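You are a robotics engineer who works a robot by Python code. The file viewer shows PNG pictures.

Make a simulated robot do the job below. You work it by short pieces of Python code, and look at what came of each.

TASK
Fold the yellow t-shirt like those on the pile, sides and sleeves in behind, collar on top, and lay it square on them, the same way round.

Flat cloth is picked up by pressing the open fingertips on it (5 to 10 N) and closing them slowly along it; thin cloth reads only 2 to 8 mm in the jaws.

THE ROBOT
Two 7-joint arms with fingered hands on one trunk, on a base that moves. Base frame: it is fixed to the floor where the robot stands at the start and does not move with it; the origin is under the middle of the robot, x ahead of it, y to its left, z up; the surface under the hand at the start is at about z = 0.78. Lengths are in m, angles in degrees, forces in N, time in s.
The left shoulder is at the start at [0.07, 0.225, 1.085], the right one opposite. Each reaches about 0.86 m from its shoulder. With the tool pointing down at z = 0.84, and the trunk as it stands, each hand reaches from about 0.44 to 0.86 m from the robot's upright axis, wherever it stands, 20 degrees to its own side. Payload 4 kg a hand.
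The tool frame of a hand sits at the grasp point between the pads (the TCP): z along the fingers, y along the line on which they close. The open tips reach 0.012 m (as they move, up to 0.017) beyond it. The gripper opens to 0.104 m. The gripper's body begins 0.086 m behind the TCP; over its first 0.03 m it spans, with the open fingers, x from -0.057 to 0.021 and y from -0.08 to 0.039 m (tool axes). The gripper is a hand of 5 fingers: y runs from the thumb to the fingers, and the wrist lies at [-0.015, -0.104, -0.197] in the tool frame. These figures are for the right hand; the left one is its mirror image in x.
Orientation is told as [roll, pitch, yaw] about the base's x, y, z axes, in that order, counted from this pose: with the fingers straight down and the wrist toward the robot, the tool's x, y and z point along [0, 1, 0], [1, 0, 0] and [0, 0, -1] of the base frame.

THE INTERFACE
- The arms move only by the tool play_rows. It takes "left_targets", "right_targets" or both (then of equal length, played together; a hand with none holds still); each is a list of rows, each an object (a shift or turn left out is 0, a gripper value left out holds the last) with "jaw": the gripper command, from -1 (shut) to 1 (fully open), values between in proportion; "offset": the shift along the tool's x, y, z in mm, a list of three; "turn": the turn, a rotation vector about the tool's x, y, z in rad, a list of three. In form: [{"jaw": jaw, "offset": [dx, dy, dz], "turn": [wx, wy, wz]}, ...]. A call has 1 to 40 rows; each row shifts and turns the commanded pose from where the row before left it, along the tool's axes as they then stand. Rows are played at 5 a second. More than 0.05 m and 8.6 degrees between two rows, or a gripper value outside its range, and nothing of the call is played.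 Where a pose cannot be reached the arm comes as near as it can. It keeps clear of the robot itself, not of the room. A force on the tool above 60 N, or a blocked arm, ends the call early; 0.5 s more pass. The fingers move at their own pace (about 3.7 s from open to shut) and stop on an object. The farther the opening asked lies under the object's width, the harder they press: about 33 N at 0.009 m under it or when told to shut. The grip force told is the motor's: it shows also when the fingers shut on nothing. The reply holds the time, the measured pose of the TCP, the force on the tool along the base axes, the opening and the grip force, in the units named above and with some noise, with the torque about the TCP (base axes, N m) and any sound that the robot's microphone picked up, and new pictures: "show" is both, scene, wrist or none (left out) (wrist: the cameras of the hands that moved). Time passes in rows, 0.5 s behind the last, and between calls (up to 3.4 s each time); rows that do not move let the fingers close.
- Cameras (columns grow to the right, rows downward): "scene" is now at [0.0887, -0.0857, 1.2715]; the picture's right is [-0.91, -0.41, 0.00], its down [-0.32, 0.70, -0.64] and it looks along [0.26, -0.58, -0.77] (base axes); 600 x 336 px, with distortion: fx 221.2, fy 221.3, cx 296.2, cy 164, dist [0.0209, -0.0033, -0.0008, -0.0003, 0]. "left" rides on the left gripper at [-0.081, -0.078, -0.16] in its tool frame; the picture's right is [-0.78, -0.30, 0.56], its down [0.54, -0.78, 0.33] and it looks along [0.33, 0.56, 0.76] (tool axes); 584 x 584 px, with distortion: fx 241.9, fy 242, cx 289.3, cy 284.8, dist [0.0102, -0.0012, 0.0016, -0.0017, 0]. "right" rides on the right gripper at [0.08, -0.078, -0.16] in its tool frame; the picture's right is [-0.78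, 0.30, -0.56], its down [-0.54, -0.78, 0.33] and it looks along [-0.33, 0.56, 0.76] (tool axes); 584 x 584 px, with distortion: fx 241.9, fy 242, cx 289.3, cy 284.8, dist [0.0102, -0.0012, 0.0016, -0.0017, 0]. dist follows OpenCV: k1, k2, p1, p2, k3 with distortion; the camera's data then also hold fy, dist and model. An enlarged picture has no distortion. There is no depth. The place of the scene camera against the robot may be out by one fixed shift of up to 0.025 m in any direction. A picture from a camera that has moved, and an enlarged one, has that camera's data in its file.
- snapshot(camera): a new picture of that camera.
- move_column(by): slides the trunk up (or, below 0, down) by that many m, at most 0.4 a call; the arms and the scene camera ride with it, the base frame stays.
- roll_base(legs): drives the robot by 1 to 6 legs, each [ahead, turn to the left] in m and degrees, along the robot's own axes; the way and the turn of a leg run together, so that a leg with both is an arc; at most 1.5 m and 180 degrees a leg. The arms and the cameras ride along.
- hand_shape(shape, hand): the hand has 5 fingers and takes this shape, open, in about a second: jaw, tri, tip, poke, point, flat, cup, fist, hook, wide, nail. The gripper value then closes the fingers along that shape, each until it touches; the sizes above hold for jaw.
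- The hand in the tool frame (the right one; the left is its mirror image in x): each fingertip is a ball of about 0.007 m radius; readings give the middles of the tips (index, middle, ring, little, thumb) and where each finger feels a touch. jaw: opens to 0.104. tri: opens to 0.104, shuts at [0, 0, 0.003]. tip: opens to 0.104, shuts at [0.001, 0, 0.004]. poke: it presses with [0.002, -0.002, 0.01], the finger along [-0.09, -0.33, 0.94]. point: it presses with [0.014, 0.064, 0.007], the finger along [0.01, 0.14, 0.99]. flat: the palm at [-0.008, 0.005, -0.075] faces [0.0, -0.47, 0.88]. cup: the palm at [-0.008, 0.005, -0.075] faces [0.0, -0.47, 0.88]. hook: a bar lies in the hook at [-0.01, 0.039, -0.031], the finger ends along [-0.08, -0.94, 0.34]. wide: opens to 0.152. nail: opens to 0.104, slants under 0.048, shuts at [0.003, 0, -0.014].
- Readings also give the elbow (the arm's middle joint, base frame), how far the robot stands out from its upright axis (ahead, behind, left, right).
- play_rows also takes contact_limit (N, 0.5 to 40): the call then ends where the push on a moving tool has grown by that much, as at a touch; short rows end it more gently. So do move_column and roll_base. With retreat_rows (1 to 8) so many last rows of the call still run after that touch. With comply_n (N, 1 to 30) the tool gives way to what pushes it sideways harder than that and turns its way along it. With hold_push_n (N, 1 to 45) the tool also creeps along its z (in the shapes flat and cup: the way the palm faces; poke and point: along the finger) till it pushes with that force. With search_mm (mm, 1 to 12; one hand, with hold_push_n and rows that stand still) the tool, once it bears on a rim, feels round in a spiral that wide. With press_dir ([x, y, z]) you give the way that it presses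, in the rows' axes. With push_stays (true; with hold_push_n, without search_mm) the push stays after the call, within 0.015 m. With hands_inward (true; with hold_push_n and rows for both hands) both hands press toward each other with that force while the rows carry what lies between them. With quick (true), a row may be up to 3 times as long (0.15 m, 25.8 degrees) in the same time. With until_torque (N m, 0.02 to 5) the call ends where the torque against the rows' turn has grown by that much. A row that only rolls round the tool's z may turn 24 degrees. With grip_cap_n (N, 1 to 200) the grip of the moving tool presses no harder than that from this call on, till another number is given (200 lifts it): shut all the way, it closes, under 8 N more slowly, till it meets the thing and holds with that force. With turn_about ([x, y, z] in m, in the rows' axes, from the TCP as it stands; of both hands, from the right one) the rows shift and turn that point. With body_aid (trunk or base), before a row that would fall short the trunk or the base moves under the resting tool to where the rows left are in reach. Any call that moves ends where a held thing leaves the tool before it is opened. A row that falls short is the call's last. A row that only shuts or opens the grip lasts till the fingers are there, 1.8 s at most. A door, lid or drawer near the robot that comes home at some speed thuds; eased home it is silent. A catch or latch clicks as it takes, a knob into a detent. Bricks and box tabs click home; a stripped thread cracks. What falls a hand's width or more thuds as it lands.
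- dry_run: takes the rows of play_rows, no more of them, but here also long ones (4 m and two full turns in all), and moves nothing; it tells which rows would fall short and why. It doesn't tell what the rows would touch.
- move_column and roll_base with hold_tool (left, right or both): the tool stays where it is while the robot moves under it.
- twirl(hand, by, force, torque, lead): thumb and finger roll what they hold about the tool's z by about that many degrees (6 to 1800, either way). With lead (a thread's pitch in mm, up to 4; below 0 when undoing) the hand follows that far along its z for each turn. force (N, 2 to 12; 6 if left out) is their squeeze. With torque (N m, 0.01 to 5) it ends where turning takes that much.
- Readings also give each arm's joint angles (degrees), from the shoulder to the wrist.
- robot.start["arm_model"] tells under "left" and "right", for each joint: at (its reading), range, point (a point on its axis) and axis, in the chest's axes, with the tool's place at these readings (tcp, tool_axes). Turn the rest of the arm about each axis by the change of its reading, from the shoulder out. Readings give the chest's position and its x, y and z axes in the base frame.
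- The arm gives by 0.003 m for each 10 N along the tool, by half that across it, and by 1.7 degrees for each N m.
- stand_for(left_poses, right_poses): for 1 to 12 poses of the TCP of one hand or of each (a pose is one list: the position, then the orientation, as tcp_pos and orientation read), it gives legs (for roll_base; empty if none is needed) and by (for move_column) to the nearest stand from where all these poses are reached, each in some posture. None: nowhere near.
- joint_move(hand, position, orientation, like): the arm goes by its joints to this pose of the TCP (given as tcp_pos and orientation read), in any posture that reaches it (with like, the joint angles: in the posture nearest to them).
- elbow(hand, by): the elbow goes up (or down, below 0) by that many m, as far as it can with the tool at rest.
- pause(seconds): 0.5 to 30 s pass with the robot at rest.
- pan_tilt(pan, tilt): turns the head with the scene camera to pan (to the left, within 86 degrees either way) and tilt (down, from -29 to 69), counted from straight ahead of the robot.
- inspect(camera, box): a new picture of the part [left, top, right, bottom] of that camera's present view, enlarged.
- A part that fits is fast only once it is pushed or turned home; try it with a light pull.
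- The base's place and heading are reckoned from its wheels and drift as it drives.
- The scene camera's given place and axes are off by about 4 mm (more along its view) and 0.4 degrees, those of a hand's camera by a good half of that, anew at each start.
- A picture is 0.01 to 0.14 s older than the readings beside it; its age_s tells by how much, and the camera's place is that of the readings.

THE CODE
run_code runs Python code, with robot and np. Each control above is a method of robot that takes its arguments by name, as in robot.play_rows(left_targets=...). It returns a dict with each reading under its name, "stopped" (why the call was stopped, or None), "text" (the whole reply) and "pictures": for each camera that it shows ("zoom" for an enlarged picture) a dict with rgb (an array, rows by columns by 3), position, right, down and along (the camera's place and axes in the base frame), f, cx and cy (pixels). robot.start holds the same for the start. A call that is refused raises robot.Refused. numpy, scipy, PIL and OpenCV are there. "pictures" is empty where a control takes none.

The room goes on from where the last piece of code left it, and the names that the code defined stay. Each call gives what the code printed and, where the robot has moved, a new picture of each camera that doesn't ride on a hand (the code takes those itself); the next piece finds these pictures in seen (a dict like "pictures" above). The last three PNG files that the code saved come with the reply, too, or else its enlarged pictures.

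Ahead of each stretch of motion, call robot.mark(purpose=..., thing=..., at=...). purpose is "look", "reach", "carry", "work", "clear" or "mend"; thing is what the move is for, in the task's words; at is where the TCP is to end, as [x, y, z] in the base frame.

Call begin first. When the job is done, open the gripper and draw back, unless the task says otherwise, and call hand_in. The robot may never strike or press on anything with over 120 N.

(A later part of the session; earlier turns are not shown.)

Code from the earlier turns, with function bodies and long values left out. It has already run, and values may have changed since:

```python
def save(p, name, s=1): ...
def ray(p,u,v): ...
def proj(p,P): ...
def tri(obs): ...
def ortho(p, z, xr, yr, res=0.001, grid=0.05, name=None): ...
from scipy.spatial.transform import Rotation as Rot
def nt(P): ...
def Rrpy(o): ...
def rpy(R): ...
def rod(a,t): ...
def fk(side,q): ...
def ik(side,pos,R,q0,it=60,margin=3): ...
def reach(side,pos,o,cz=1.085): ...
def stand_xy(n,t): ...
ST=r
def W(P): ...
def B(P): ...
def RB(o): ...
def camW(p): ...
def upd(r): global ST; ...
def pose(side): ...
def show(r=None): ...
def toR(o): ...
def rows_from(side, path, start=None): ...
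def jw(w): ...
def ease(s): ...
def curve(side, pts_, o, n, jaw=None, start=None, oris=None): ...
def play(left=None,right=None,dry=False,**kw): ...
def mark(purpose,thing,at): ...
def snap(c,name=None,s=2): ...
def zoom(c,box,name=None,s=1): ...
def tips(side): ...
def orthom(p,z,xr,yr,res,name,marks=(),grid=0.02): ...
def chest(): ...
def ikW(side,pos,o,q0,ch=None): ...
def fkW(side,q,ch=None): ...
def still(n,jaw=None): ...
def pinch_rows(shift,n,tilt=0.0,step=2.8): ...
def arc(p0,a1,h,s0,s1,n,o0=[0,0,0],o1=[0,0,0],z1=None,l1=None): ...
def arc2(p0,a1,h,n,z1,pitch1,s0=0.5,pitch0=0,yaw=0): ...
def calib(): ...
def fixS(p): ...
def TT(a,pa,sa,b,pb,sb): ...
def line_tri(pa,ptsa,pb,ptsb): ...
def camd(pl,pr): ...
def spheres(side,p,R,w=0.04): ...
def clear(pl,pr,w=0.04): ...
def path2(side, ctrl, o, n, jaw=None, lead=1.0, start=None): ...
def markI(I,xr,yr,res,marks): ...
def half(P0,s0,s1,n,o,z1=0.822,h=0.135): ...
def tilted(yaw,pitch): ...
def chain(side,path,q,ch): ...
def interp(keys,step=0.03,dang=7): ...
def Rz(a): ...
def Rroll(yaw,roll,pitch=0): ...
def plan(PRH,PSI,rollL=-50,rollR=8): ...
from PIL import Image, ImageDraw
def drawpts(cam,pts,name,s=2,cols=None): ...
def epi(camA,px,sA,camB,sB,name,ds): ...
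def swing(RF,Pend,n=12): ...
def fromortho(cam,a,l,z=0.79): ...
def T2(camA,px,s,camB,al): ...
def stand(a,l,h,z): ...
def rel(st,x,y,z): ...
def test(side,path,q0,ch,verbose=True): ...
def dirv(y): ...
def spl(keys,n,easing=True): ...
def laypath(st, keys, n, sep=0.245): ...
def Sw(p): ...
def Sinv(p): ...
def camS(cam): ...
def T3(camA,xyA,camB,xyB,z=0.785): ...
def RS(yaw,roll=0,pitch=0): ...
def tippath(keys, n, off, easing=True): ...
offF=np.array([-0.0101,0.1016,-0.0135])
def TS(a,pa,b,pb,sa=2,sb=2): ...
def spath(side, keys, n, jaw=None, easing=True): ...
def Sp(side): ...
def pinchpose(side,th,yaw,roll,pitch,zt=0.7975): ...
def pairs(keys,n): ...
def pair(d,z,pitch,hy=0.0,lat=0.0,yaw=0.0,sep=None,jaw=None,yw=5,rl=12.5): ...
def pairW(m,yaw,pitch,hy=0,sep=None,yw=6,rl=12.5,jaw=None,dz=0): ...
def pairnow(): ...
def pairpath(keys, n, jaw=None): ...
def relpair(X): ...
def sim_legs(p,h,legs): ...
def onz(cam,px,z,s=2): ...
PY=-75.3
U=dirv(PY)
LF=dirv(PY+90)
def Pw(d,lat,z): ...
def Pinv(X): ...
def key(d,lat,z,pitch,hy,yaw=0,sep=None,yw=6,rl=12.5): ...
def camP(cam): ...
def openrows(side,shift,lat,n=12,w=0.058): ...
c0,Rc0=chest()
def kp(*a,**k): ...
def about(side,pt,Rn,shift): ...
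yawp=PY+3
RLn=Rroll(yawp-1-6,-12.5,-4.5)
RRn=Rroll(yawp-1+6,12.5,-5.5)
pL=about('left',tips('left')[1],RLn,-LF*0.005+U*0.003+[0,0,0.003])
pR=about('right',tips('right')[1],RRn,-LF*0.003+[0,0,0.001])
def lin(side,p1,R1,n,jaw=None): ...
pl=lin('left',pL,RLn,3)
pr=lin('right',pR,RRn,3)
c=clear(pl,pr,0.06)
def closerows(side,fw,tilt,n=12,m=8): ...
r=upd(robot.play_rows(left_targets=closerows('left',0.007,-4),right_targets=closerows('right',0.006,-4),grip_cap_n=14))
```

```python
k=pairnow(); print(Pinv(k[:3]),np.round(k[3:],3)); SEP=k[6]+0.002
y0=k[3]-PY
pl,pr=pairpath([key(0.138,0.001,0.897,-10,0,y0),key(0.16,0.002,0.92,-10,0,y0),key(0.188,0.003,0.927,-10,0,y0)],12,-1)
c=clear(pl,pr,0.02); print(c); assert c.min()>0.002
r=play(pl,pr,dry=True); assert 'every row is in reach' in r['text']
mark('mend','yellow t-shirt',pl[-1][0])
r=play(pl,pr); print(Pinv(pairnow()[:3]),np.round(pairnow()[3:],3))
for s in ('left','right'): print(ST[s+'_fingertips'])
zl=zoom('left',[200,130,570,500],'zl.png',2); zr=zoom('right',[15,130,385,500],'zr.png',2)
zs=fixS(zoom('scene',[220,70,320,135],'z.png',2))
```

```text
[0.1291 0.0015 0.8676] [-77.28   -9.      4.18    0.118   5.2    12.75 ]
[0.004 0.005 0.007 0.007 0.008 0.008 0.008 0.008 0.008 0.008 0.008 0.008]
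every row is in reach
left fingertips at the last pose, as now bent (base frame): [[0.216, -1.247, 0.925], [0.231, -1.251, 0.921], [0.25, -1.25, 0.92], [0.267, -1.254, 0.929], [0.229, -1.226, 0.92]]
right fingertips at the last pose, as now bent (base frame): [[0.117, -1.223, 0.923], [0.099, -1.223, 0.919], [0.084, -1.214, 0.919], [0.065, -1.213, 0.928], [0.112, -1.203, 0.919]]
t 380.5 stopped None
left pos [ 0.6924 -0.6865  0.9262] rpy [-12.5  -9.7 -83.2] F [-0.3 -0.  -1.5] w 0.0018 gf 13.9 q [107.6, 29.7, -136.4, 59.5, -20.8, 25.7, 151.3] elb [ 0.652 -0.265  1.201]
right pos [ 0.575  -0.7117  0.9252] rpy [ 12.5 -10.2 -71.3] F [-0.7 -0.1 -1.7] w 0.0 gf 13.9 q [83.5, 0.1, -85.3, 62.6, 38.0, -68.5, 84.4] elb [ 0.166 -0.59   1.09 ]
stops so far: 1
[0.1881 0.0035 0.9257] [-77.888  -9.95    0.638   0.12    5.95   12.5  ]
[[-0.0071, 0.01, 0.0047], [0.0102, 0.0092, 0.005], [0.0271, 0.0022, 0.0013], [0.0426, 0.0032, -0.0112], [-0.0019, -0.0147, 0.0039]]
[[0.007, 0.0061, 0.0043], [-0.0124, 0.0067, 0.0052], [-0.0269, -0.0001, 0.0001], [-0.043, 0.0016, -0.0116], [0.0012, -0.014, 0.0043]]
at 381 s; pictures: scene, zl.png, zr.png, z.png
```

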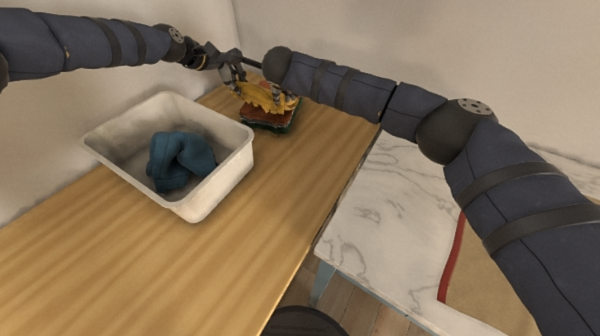

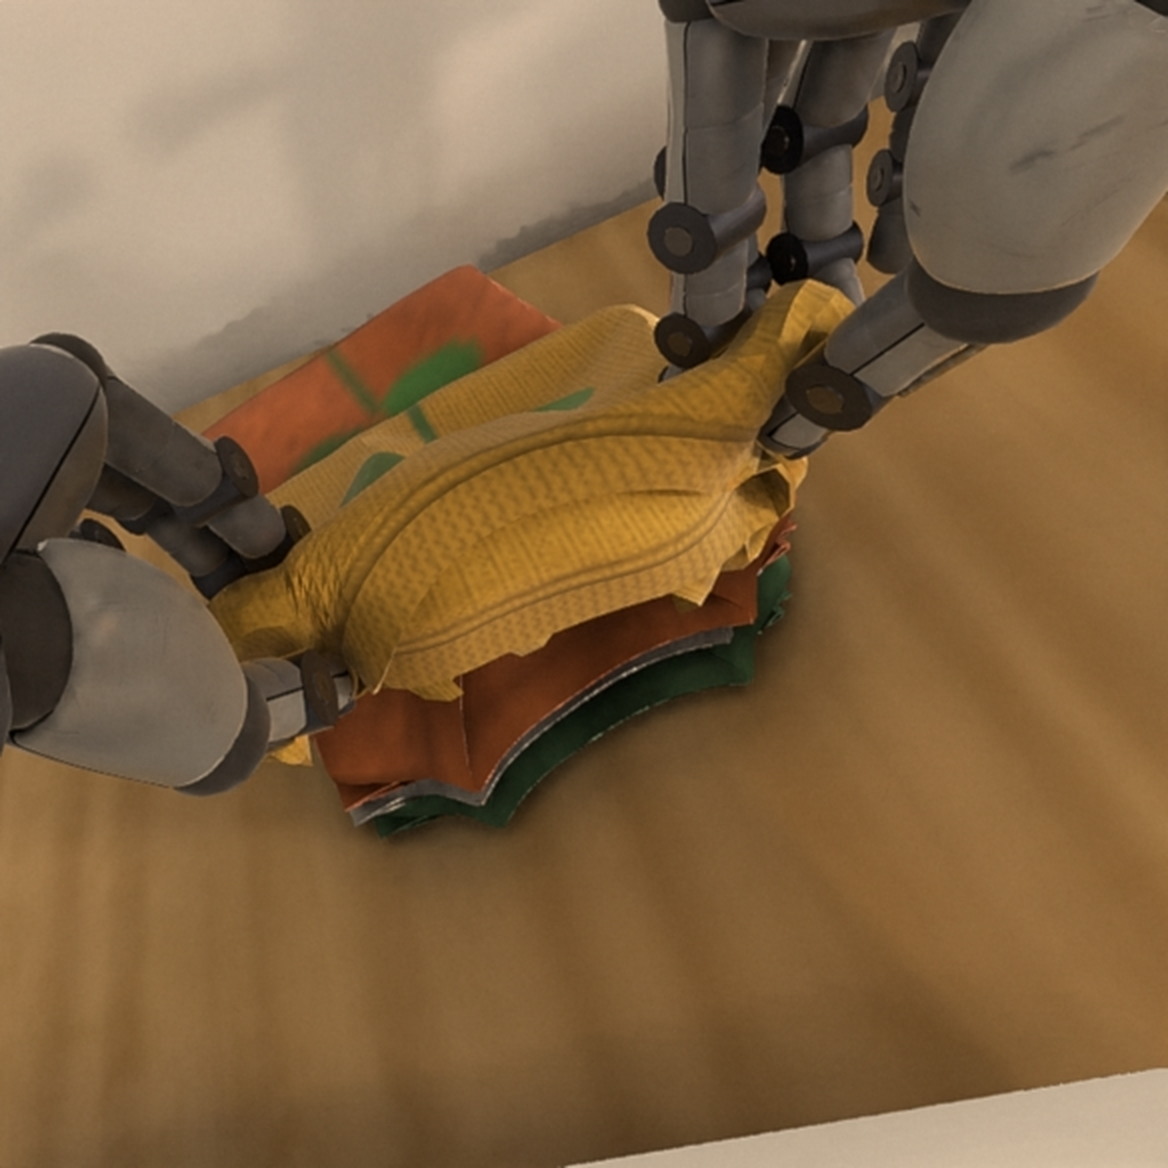

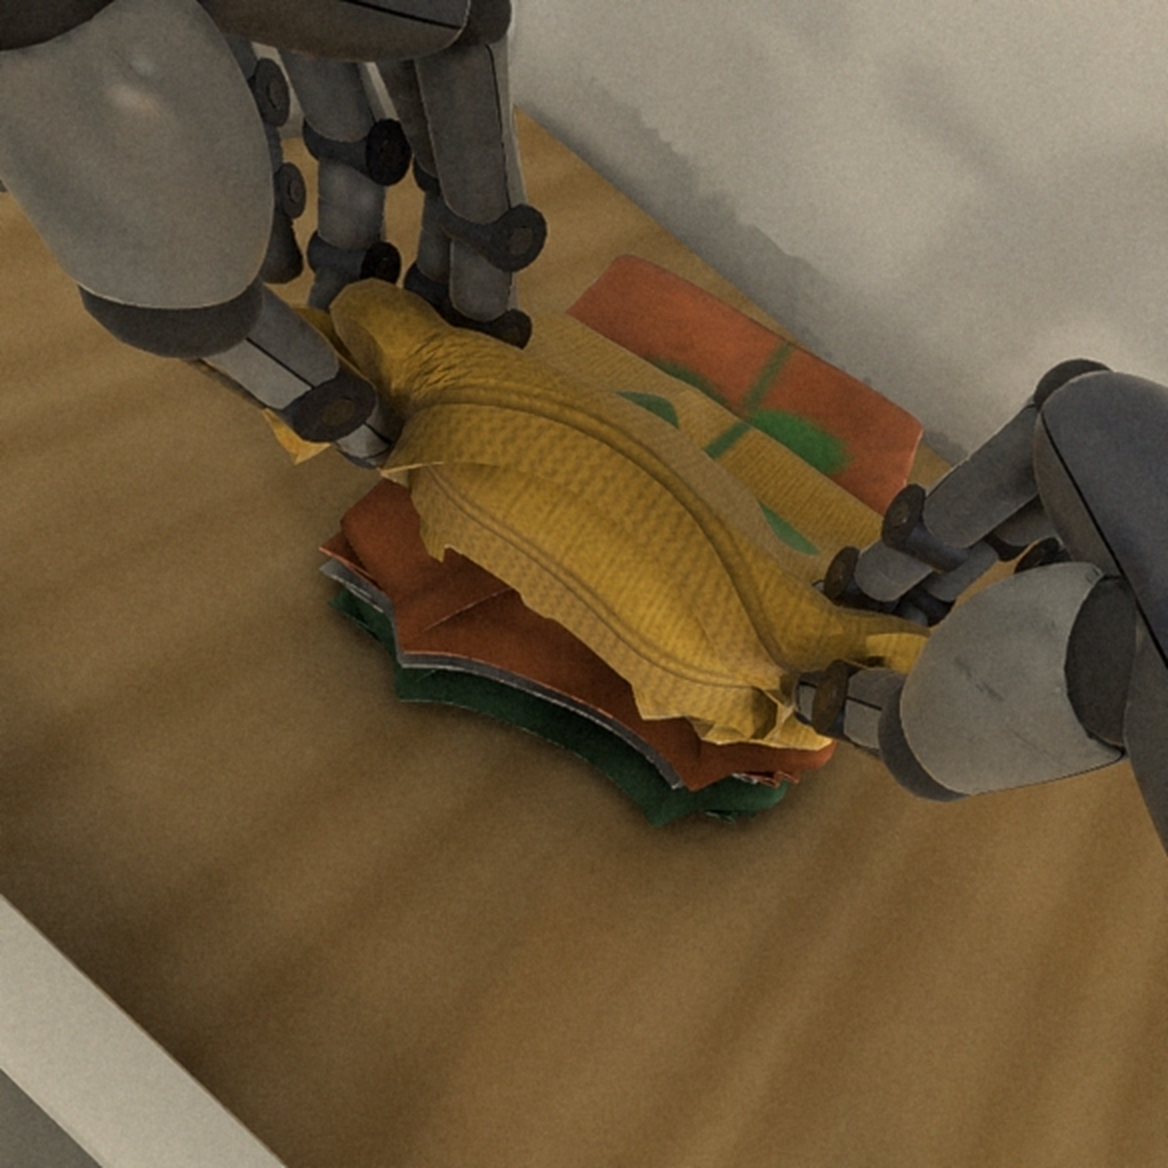

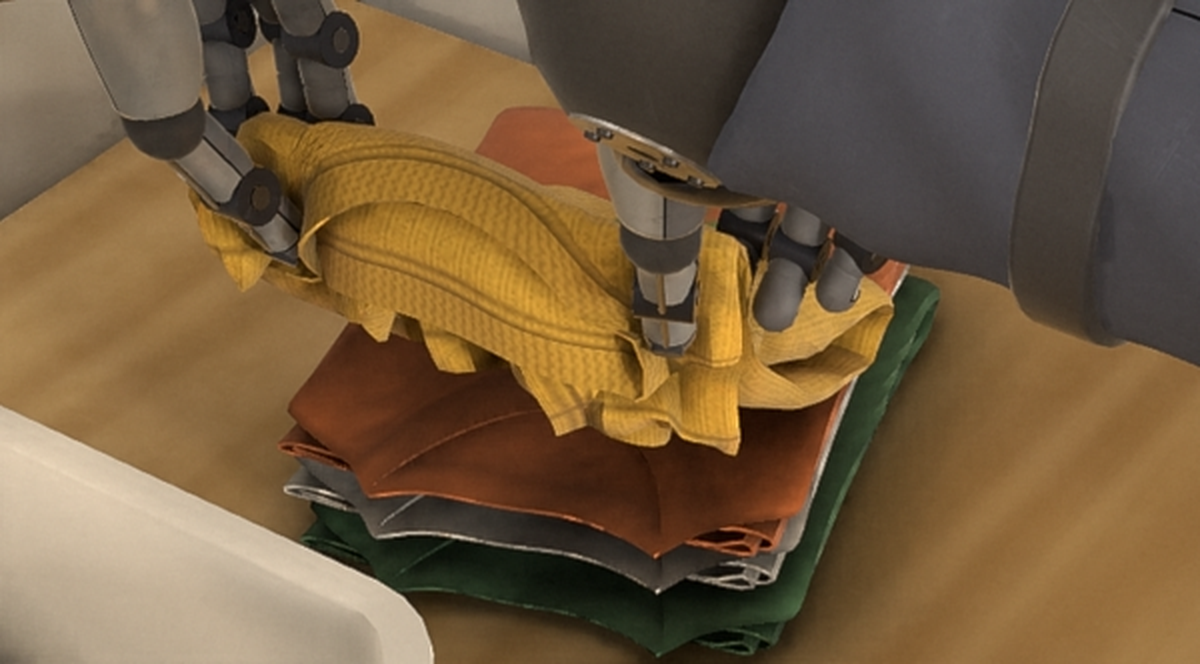

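```python
pl,pr=pairpath([key(0.212,0.003,0.917,-10,0,y0),key(0.214,0.003,0.895,-9,0,y0),key(0.208,0.003,0.876,-8,0,y0)],10)
c=clear(pl,pr,0.02); print(c); assert c.min()>0.002
r=play(pl,pr,dry=True); assert 'every row is in reach' in r['text']
mark('mend','yellow t-shirt',pl[-1][0])
r=play(pl,pr); print(Pinv(pairnow()[:3]),np.round(pairnow()[3:],3))
assert r['stopped'] is None
zs0=fixS(zoom('scene',[220,75,320,140],'z0.png',2))
pl,pr=pairpath([key(0.226,0.003,0.878,-8,0,y0)],9,jw(0.036))
r=play(pl,pr); print(Pinv(pairnow()[:3]))
for s in ('left','right'): print(np.array([Pinv(t) for t in tips(s)]))
zl=zoom('left',[200,130,570,500],'zl.png',2); zr=zoom('right',[15,130,385,500],'zr.png',2)
zs=fixS(zoom('scene',[220,75,320,140],'z.png',2))
```

```text
[0.008 0.008 0.008 0.008 0.007 0.007 0.007 0.007 0.006 0.006]
every row is in reach
left fingertips at the last pose, as now bent (base frame): [[0.218, -1.226, 0.874], [0.234, -1.231, 0.87], [0.253, -1.229, 0.869], [0.27, -1.234, 0.879], [0.231, -1.205, 0.87]]
right fingertips at the last pose, as now bent (base frame): [[0.12, -1.203, 0.873], [0.101, -1.203, 0.87], [0.086, -1.195, 0.87], [0.068, -1.194, 0.879], [0.114, -1.183, 0.87]]
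t 383.9 stopped None
left pos [ 0.6868 -0.6666  0.8756] rpy [-12.5  -8.4 -83.2] F [-1.   0.8  1.4] w 0.0018 gf 13.8 q [104.4, 31.9, -136.9, 63.9, -21.2, 21.0, 149.4] elb [ 0.661 -0.258  1.182]
right pos [ 0.5704 -0.6929  0.8761] rpy [ 12.4  -8.1 -71.3] F [-0.2 -0.4  2. ] w 0.0 gf 13.9 q [79.6, 0.2, -87.6, 64.2, 36.3, -67.6, 88.0] elb [ 0.164 -0.588  1.065]
stops so far: 1
[0.2081 0.0035 0.8758] [-77.267  -8.25    0.017   0.119   5.95   12.45 ]
t 388.1 stopped None
left pos [ 0.6817 -0.6498  0.8783] rpy [-12.7  -7.9 -83.2] F [-0.1  0.1  0.3] w 0.0276 gf 0.5 q [107.4, 33.9, -139.4, 69.4, -21.7, 19.1, 150.6] elb [ 0.665 -0.244  1.194]
right pos [ 0.5653 -0.6762  0.8771] rpy [ 12.4  -8.1 -71.3] F [-0.1 -0.5  0.1] w 0.0361 gf 0.1 q [79.3, 1.1, -87.6, 68.8, 35.1, -70.6, 90.3] elb [ 0.159 -0.59   1.064]
stops so far: 1
[0.2255 0.0028 0.8777]
[[0.2036 0.0532 0.8776]
 [0.2013 0.0699 0.8751]
 [0.2034 0.088  0.8739]
 [0.2002 0.1039 0.8827]
 [0.2435 0.0646 0.8717]]
[[ 0.2027 -0.0483  0.8778]
 [ 0.2017 -0.0645  0.8747]
 [ 0.2004 -0.0807  0.875 ]
 [ 0.1977 -0.0991  0.8834]
 [ 0.2533 -0.0574  0.8703]]
at 388 s; pictures: scene, zl.png, zr.png, z.png
```

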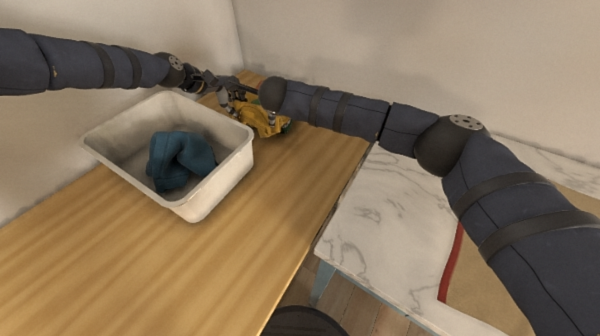

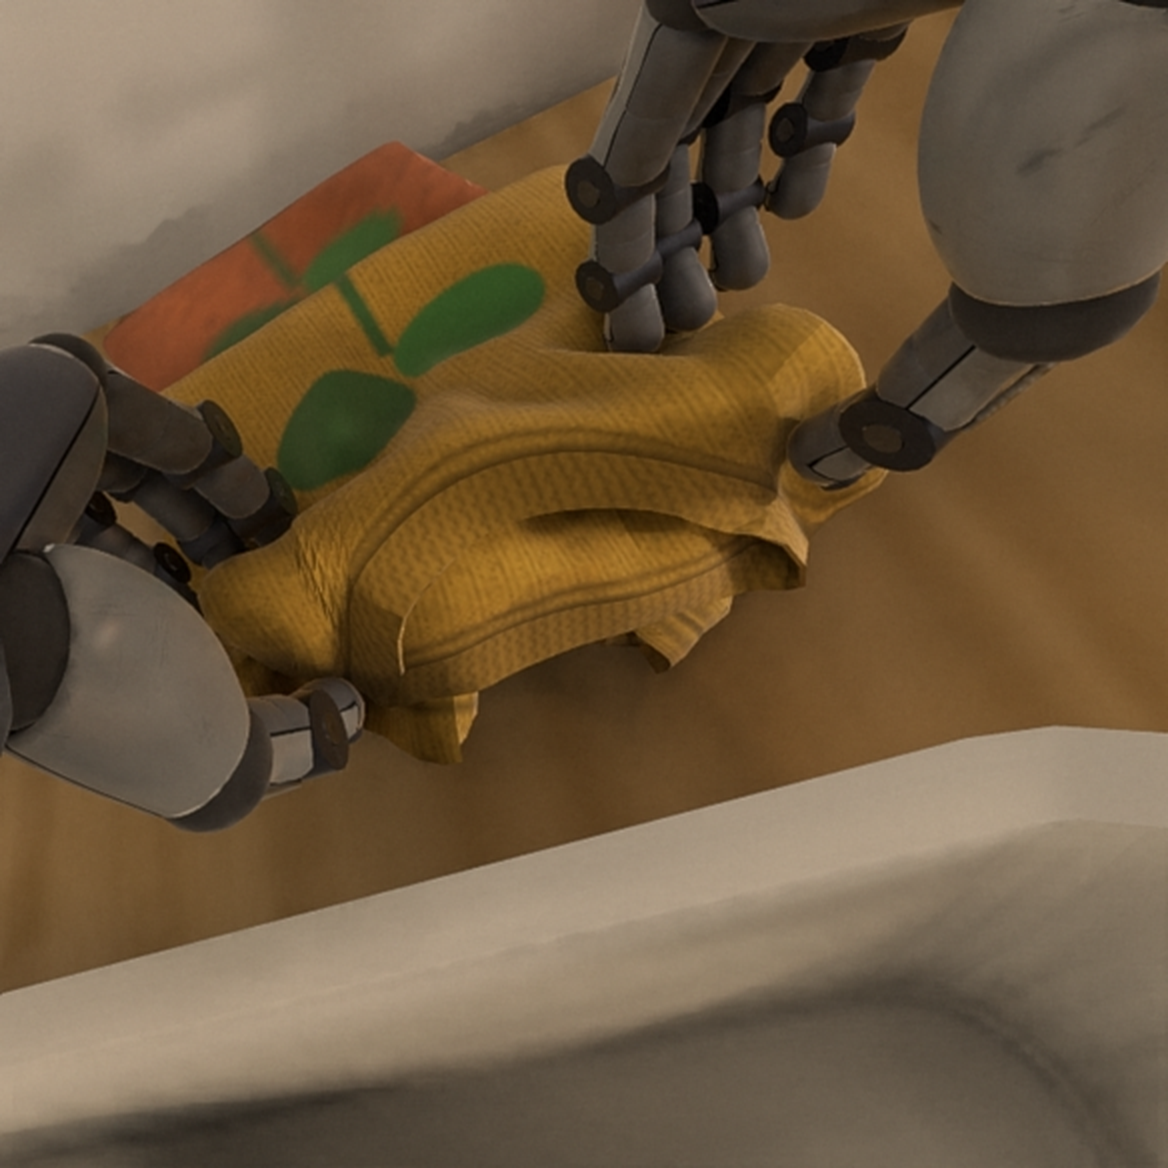

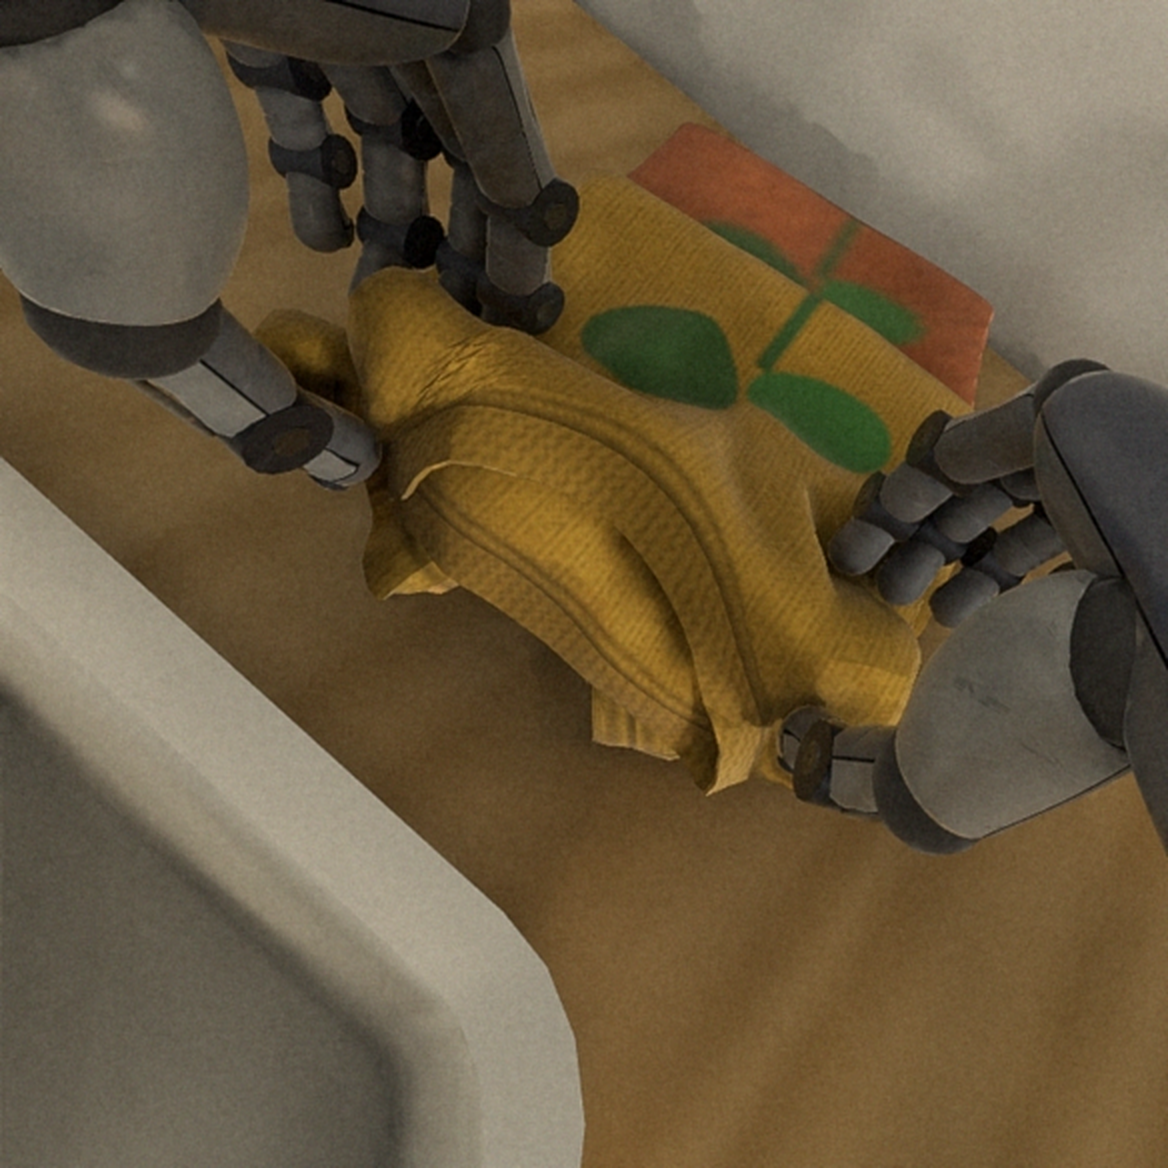

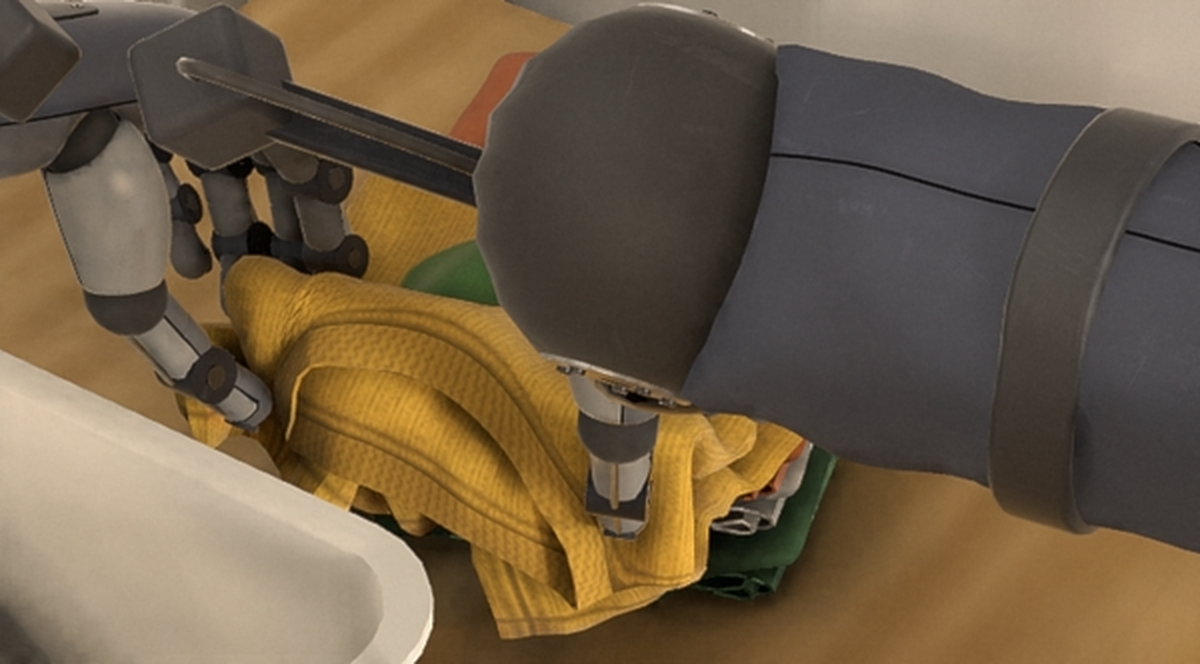

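```python
X,e=TT(zl,(1055,726),2,zr,(548,968),2); print('rim corner',Pinv(X),e)
for c_,pxs in ((zl,[(0,993),(500,860),(960,740),(1060,726)]),(zr,[(0,455),(300,725),(505,910),(570,1020)])):
    print([Pinv(onz(c_,p_,0.905)).tolist() for p_ in pxs])
for nm,pa,pb in [('stem fold',(340,277),(812,298)),('stem end',(388,352),(762,368)),('o stem',(255,235),(852,228)),('o farL',(107,345),(690,123)),('o farR',(397,142),(993,305)),('neckL',(403,670),(403,497)),('neckR',(807,550),(712,793)),('ridgeL',(215,580),(385,272)),('ridgeR',(800,310),(915,650)),('hemtab',(665,673),(593,740)),('hemtabL',(458,763),(385,597))]:
    X,e=TT(zl,pa,2,zr,pb,2); print(nm,Pinv(X),e)
print(offF)
```

```text
rim corner [ 0.3179 -0.028   0.9085] 0.0002
[[0.2737, 0.1374, 0.905], [0.2976, 0.0437, 0.905], [0.314, -0.0197, 0.905], [0.3181, -0.0301, 0.905]]
[[0.2898, 0.0782, 0.905], [0.304, 0.0195, 0.905], [0.3134, -0.0191, 0.905], [0.3215, -0.0342, 0.905]]
stem fold [ 0.1251 -0.004   0.8856] 0.0026
stem end [ 0.1535 -0.0023  0.8736] 0.0019
o stem [0.0155 0.0029 0.8496] 0.0035
o farL [0.0062 0.0895 0.8426] 0.001
o farR [ 0.0246 -0.0691  0.8568] 0.0009
neckL [0.2505 0.0433 0.8796] 0.002
neckR [ 0.2686 -0.0449  0.8625] 0.0027
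ridgeL [0.2232 0.0674 0.9085] 0.0022
ridgeR [ 0.2354 -0.0683  0.8971] 0.0002
hemtab [ 0.255  -0.0153  0.8091] 0.0001
hemtabL [0.2557 0.0463 0.8344] 0.0001
[-0.0101  0.1016 -0.0135]
at 388 s; pictures: none, as the robot has not moved
```

```python
def flatpose(side,d,lat,z,pitch,hy=0,yw=15,rl=7):
    sg=1 if side=='left' else -1
    R=Rroll(PY+hy-sg*yw,-sg*rl,pitch); off=offF*np.array([-sg,1,1])
    return (Pw(d,lat,z)-R@off,R,None)
def camgap(L,R):
    return np.round([np.linalg.norm((a[0]+a[1]@np.array([-0.08,-0.078,-0.16]))-(b[0]+b[1]@np.array([0.08,-0.078,-0.16]))) for a,b in zip(L,R)],3)
def flatpair(keys,n):
    # keys: d, lat centre, z, pitch, hy, half spread, yw, rl
    V=spl(keys,n)
    return [flatpose('left',v[0],v[1]+v[5],v[2],v[3],v[4],v[6],v[7]) for v in V],[flatpose('right',v[0],v[1]-v[5],v[2],v[3],v[4],v[6],v[7]) for v in V]
print('gap now',camgap([pose('left')],[pose('right')]))
for hy,pit in ((0,-12),(6,-8),(6,-14),(10,-10)):
    ks=[(0.145,0.003,0.93,-2,hy*0.5,0.055,13,8),(0.145,0.003,0.866,-2,hy*0.5,0.055,13,8),(0.09,0.003,0.866,(pit-2)/2,hy*0.75,0.055,13,8),(0.025,0.003,0.868,pit,hy,0.055,13,8)]
    L,R=flatpair(ks,20)
    QL,EL=test('left',L,ST['left_joint angles'],chest(),False); QR,ER=test('right',R,ST['right_joint angles'],chest(),False)
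    c0,Rc0=chest(); J=fk('left',QL[-1])[2]
    print(hy,pit,'L err',EL.max().round(3),'q4min',QL[:,3].min().round(),'| R err',ER.max().round(3),'q4min',QR[:,3].min().round(),'q2min',QR[:,1].min().round(),'gap',camgap(L,R).min(),'Lwrist',Pinv(c0+Rc0@J[5]),'tcp0',Pinv(L[0][0]),Pinv(R[0][0]),QL[-1].round())
```

```text
gap now [0.054]
0 -12 L err 0.001 q4min 7.0 | R err 0.0 q4min 34.0 q2min -7.0 gap 0.059 Lwrist [0.2527 0.1407 1.0024] tcp0 [0.2462 0.0692 0.9076] [ 0.2462 -0.0632  0.9076] [  81.    9. -117.    7.  -19.   44.  128.]
6 -8 L err 0.0 q4min 25.0 | R err 0.0 q4min 34.0 q2min -5.0 gap 0.059 Lwrist [0.2489 0.1162 1.0189] tcp0 [0.2466 0.0639 0.9076] [ 0.2455 -0.0685  0.9076] [  87.   14. -124.   25.  -28.   34.  148.]
6 -14 L err 0.0 q4min 33.0 | R err 0.0 q4min 40.0 q2min -2.0 gap 0.059 Lwrist [0.2633 0.1179 0.9941] tcp0 [0.2466 0.0639 0.9076] [ 0.2455 -0.0685  0.9076] [  85.   19. -119.   33.  -29.   25.  144.]
10 -10 L err 0.001 q4min 35.0 | R err 0.0 q4min 38.0 q2min -2.0 gap 0.059 Lwrist [0.2578 0.1006 1.0107] tcp0 [0.2468 0.0603 0.9076] [ 0.2448 -0.0719  0.9076] [  90.   17. -127.   35.  -34.   25.  158.]
at 388 s; pictures: none, as the robot has not moved
```

```python
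eL=flatpose('left',0.145,0.058,0.90,-2,3,13,8); eR=flatpose('right',0.145,-0.052,0.90,-2,3,13,8)
def via(side,pts,R1,n,jaw=None):
    p0,R0=pose(side); rv=Rot.from_matrix(R0.T@R1).as_rotvec()
    V=spl([tuple(p0)+(0,)]+[tuple(p)+(s,) for p,s in pts],n)
    return [(np.array(v[:3]),R0@Rot.from_rotvec(rv*v[3]).as_matrix(),jaw) for v in V]
pl=via('left',[(pose('left')[0]-U*0.010+[0,0,0.010],0.05),(pose('left')[0]-U*0.019+[0,0,0.03],0.4),(eL[0],1)],eL[1],9)
pr=via('right',[(pose('right')[0]-U*0.010+[0,0,0.010],0.05),(pose('right')[0]-U*0.019+[0,0,0.03],0.4),(eR[0],1)],eR[1],9)
print(camgap(pl,pr),clear(pl,pr,0.036),Pinv(eL[0]))
r=play(pl,pr,dry=True); assert 'every row is in reach' in r['text'] and camgap(pl,pr).min()>0.05
mark('mend','yellow t-shirt',eL[0])
r=play(pl,pr); assert r['stopped'] is None
r=upd(robot.hand_shape(shape='flat',hand='left')); r=upd(robot.hand_shape(shape='flat',hand='right')); show(r)
for s in ('left','right'): print(ST[s+'_fingertips']); print(np.array([Pinv(t) for t in tips(s)]))
zl=zoom('left',[200,130,570,500],'zl.png',2); zr=zoom('right',[15,130,385,500],'zr.png',2)
zs=fixS(zoom('scene',[215,70,325,140],'z.png',2))
```

```text
[0.054 0.054 0.054 0.052 0.052 0.053 0.055 0.057 0.059] [0.006 0.006 0.006 0.004 0.004 0.005 0.007 0.009 0.011] [0.2466 0.0639 0.8845]
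every row is in reach
left fingertips at the last pose, as now bent (base frame): [[0.223, -1.196, 0.882], [0.239, -1.201, 0.88], [0.257, -1.203, 0.881], [0.271, -1.209, 0.891], [0.243, -1.159, 0.881]]
right fingertips at the last pose, as now bent (base frame): [[0.116, -1.183, 0.883], [0.099, -1.186, 0.88], [0.083, -1.188, 0.882], [0.066, -1.192, 0.892], [0.103, -1.134, 0.882]]
t 390.4 stopped None
left pos [ 0.6765 -0.6272  0.8842] rpy [ -8.   -1.9 -85.3] F [-1.1  0.4 -1.6] w 0.0359 gf 0.1 q [114.2, 30.7, -147.7, 73.5, -25.5, 21.1, 156.7] elb [ 0.652 -0.25   1.228]
right pos [ 0.55   -0.6612  0.8848] rpy [  8.3  -1.9 -59.4] F [0.3 0.1 0.1] w 0.0361 gf 0.1 q [81.1, 4.0, -85.8, 70.8, 46.4, -68.8, 74.4] elb [ 0.146 -0.6    1.076]
stops so far: 1
t 392.2 stopped None
left pos [ 0.6769 -0.6271  0.8844] rpy [ -8.   -2.  -85.3] F [-1.2  0.9 -1.6] w 0.0959 gf 0.0 q [114.2, 30.8, -147.7, 73.6, -25.5, 21.0, 156.7] elb [ 0.653 -0.25   1.228]
right pos [ 0.5502 -0.661   0.8852] rpy [  8.3  -1.9 -59.4] F [0.3 0.3 0. ] w 0.0959 gf 0.0 q [81.1, 4.0, -85.8, 70.9, 46.4, -68.8, 74.5] elb [ 0.146 -0.6    1.076]
stops so far: 1
[[-0.0121, 0.0955, -0.0248], [0.0118, 0.1066, -0.0192], [0.0332, 0.098, -0.0241], [0.0556, 0.076, -0.0362], [-0.0413, 0.056, -0.0472]]
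[[0.1552 0.0387 0.914 ]
 [0.14   0.0593 0.9055]
 [0.1447 0.0823 0.9071]
 [0.1625 0.1097 0.9151]
 [0.1995 0.0204 0.9388]]
[[0.0104, 0.0925, -0.0197], [-0.0104, 0.0998, -0.0124], [-0.0327, 0.094, -0.0198], [-0.0539, 0.071, -0.0314], [0.0449, 0.0536, -0.0465]]
[[ 0.1599 -0.0352  0.9093]
 [ 0.1472 -0.0519  0.8993]
 [ 0.1466 -0.0758  0.9032]
 [ 0.1628 -0.1039  0.9108]
 [ 0.2066 -0.017   0.9394]]
at 392 s; pictures: scene, zl.png, zr.png, z.png
```

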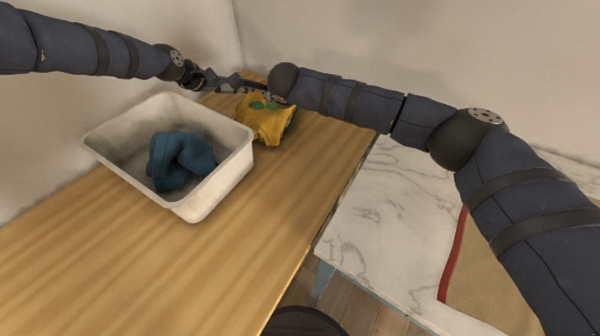

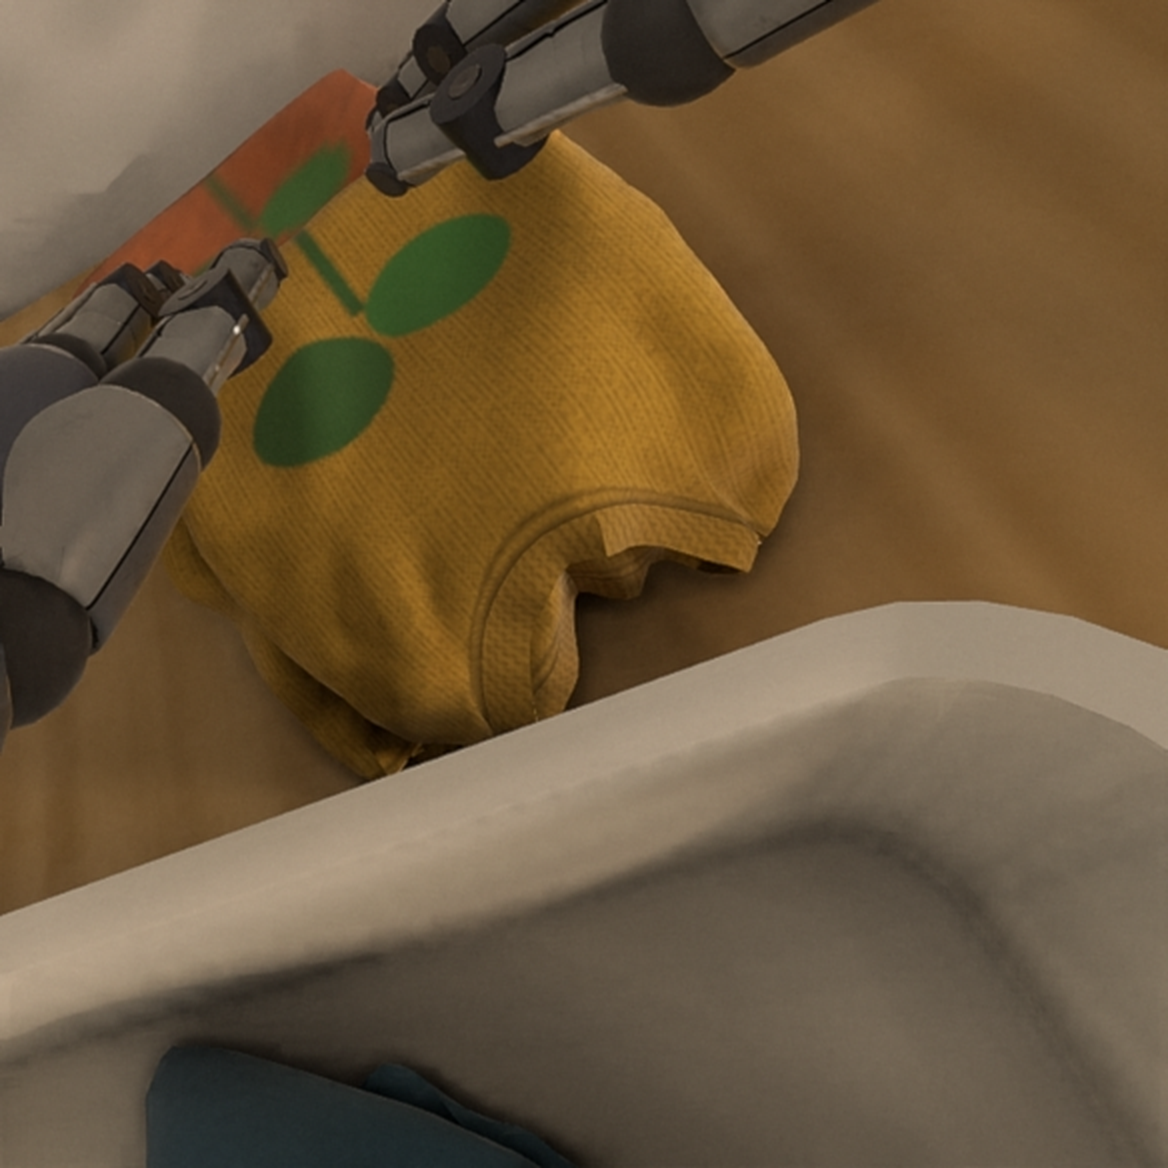

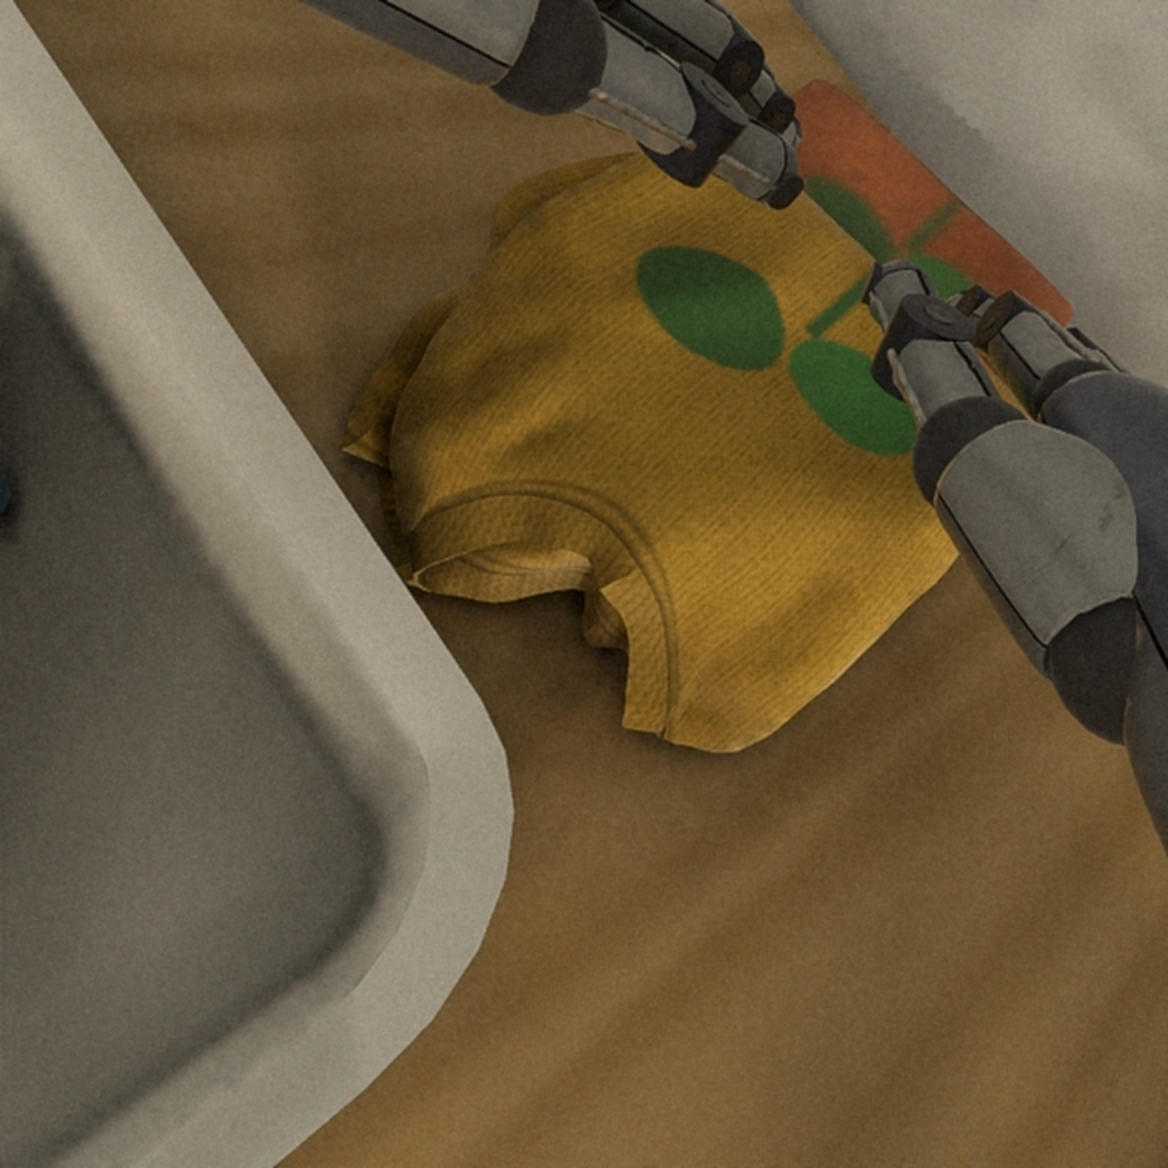

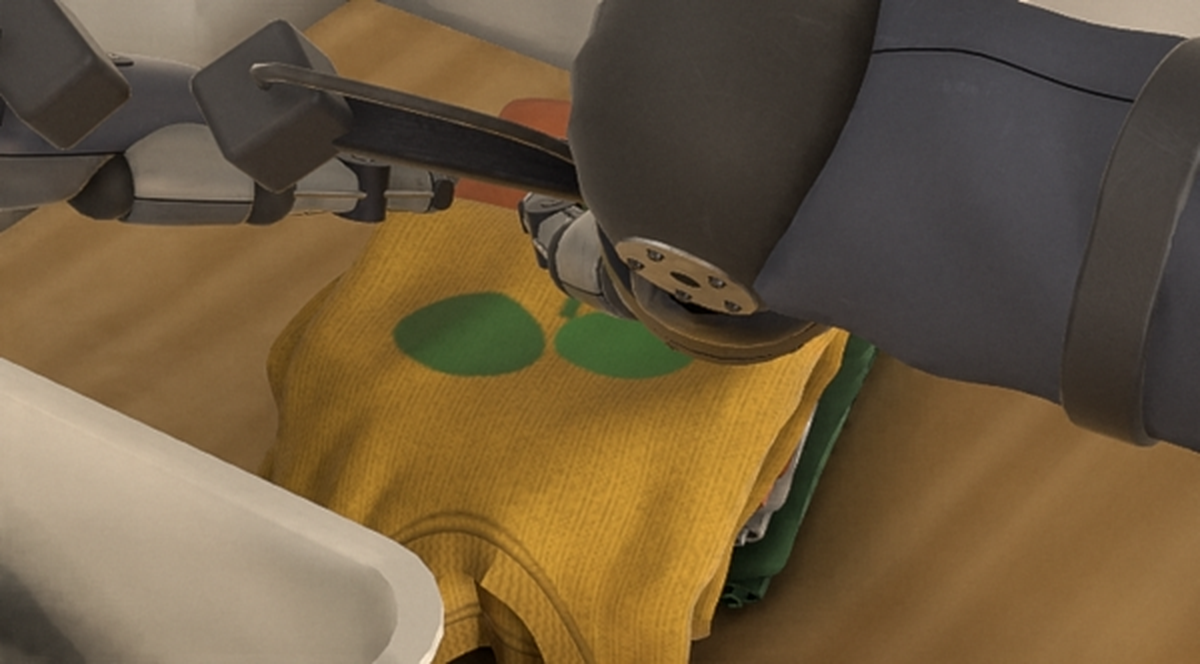

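```python
cl=snap('left','l.png',2); cr=snap('right','r.png',2)
for nm,pa,pb in [('stem end',(358,313),(810,332)),('o stem',(207,180),(958,204)),('leafL',(322,400),(711,307)),('neckR',(750,570),(624,727)),('rim',(990,603),(503,750))]:
    X,e=TT(zl,pa,2,zr,pb,2); print(nm,Pinv(X),e)
for c_,pxs in ((zl,[(0,915),(500,735),(890,604)]),(zr,[(15,0),(300,425),(480,700)])):
    print([Pinv(onz(c_,p_,0.905)).tolist() for p_ in pxs])
ims=[ortho(camP(c_),z_,(-0.32,0.03),(-0.13,0.13),res=0.0005,grid=0.02) for c_,z_ in ((cl,0.87),(cr,0.87),(cr,0.845))]
I=Image.new('RGB',(sum(m.width for m in ims),ims[0].height))
for i,m in enumerate(ims): I.paste(m,(i*ims[0].width,0))
I.save('o.png')
```

```text
stem end [ 0.1638 -0.0028  0.8732] 0.0015
o stem [0.0018 0.0027 0.8434] 0.0023
leafL [0.1837 0.0228 0.873 ] 0.0019
neckR [ 0.2768 -0.0435  0.8093] 0.0001
rim [ 0.3248 -0.029   0.9285] 0.0029
[[0.271, 0.1489, 0.905], [0.3005, 0.034, 0.905], [0.318, -0.0285, 0.905]]
[[0.2753, 0.1378, 0.905], [0.2999, 0.0379, 0.905], [0.3145, -0.0193, 0.905]]
at 392 s; pictures: l.png, r.png, o.png
```

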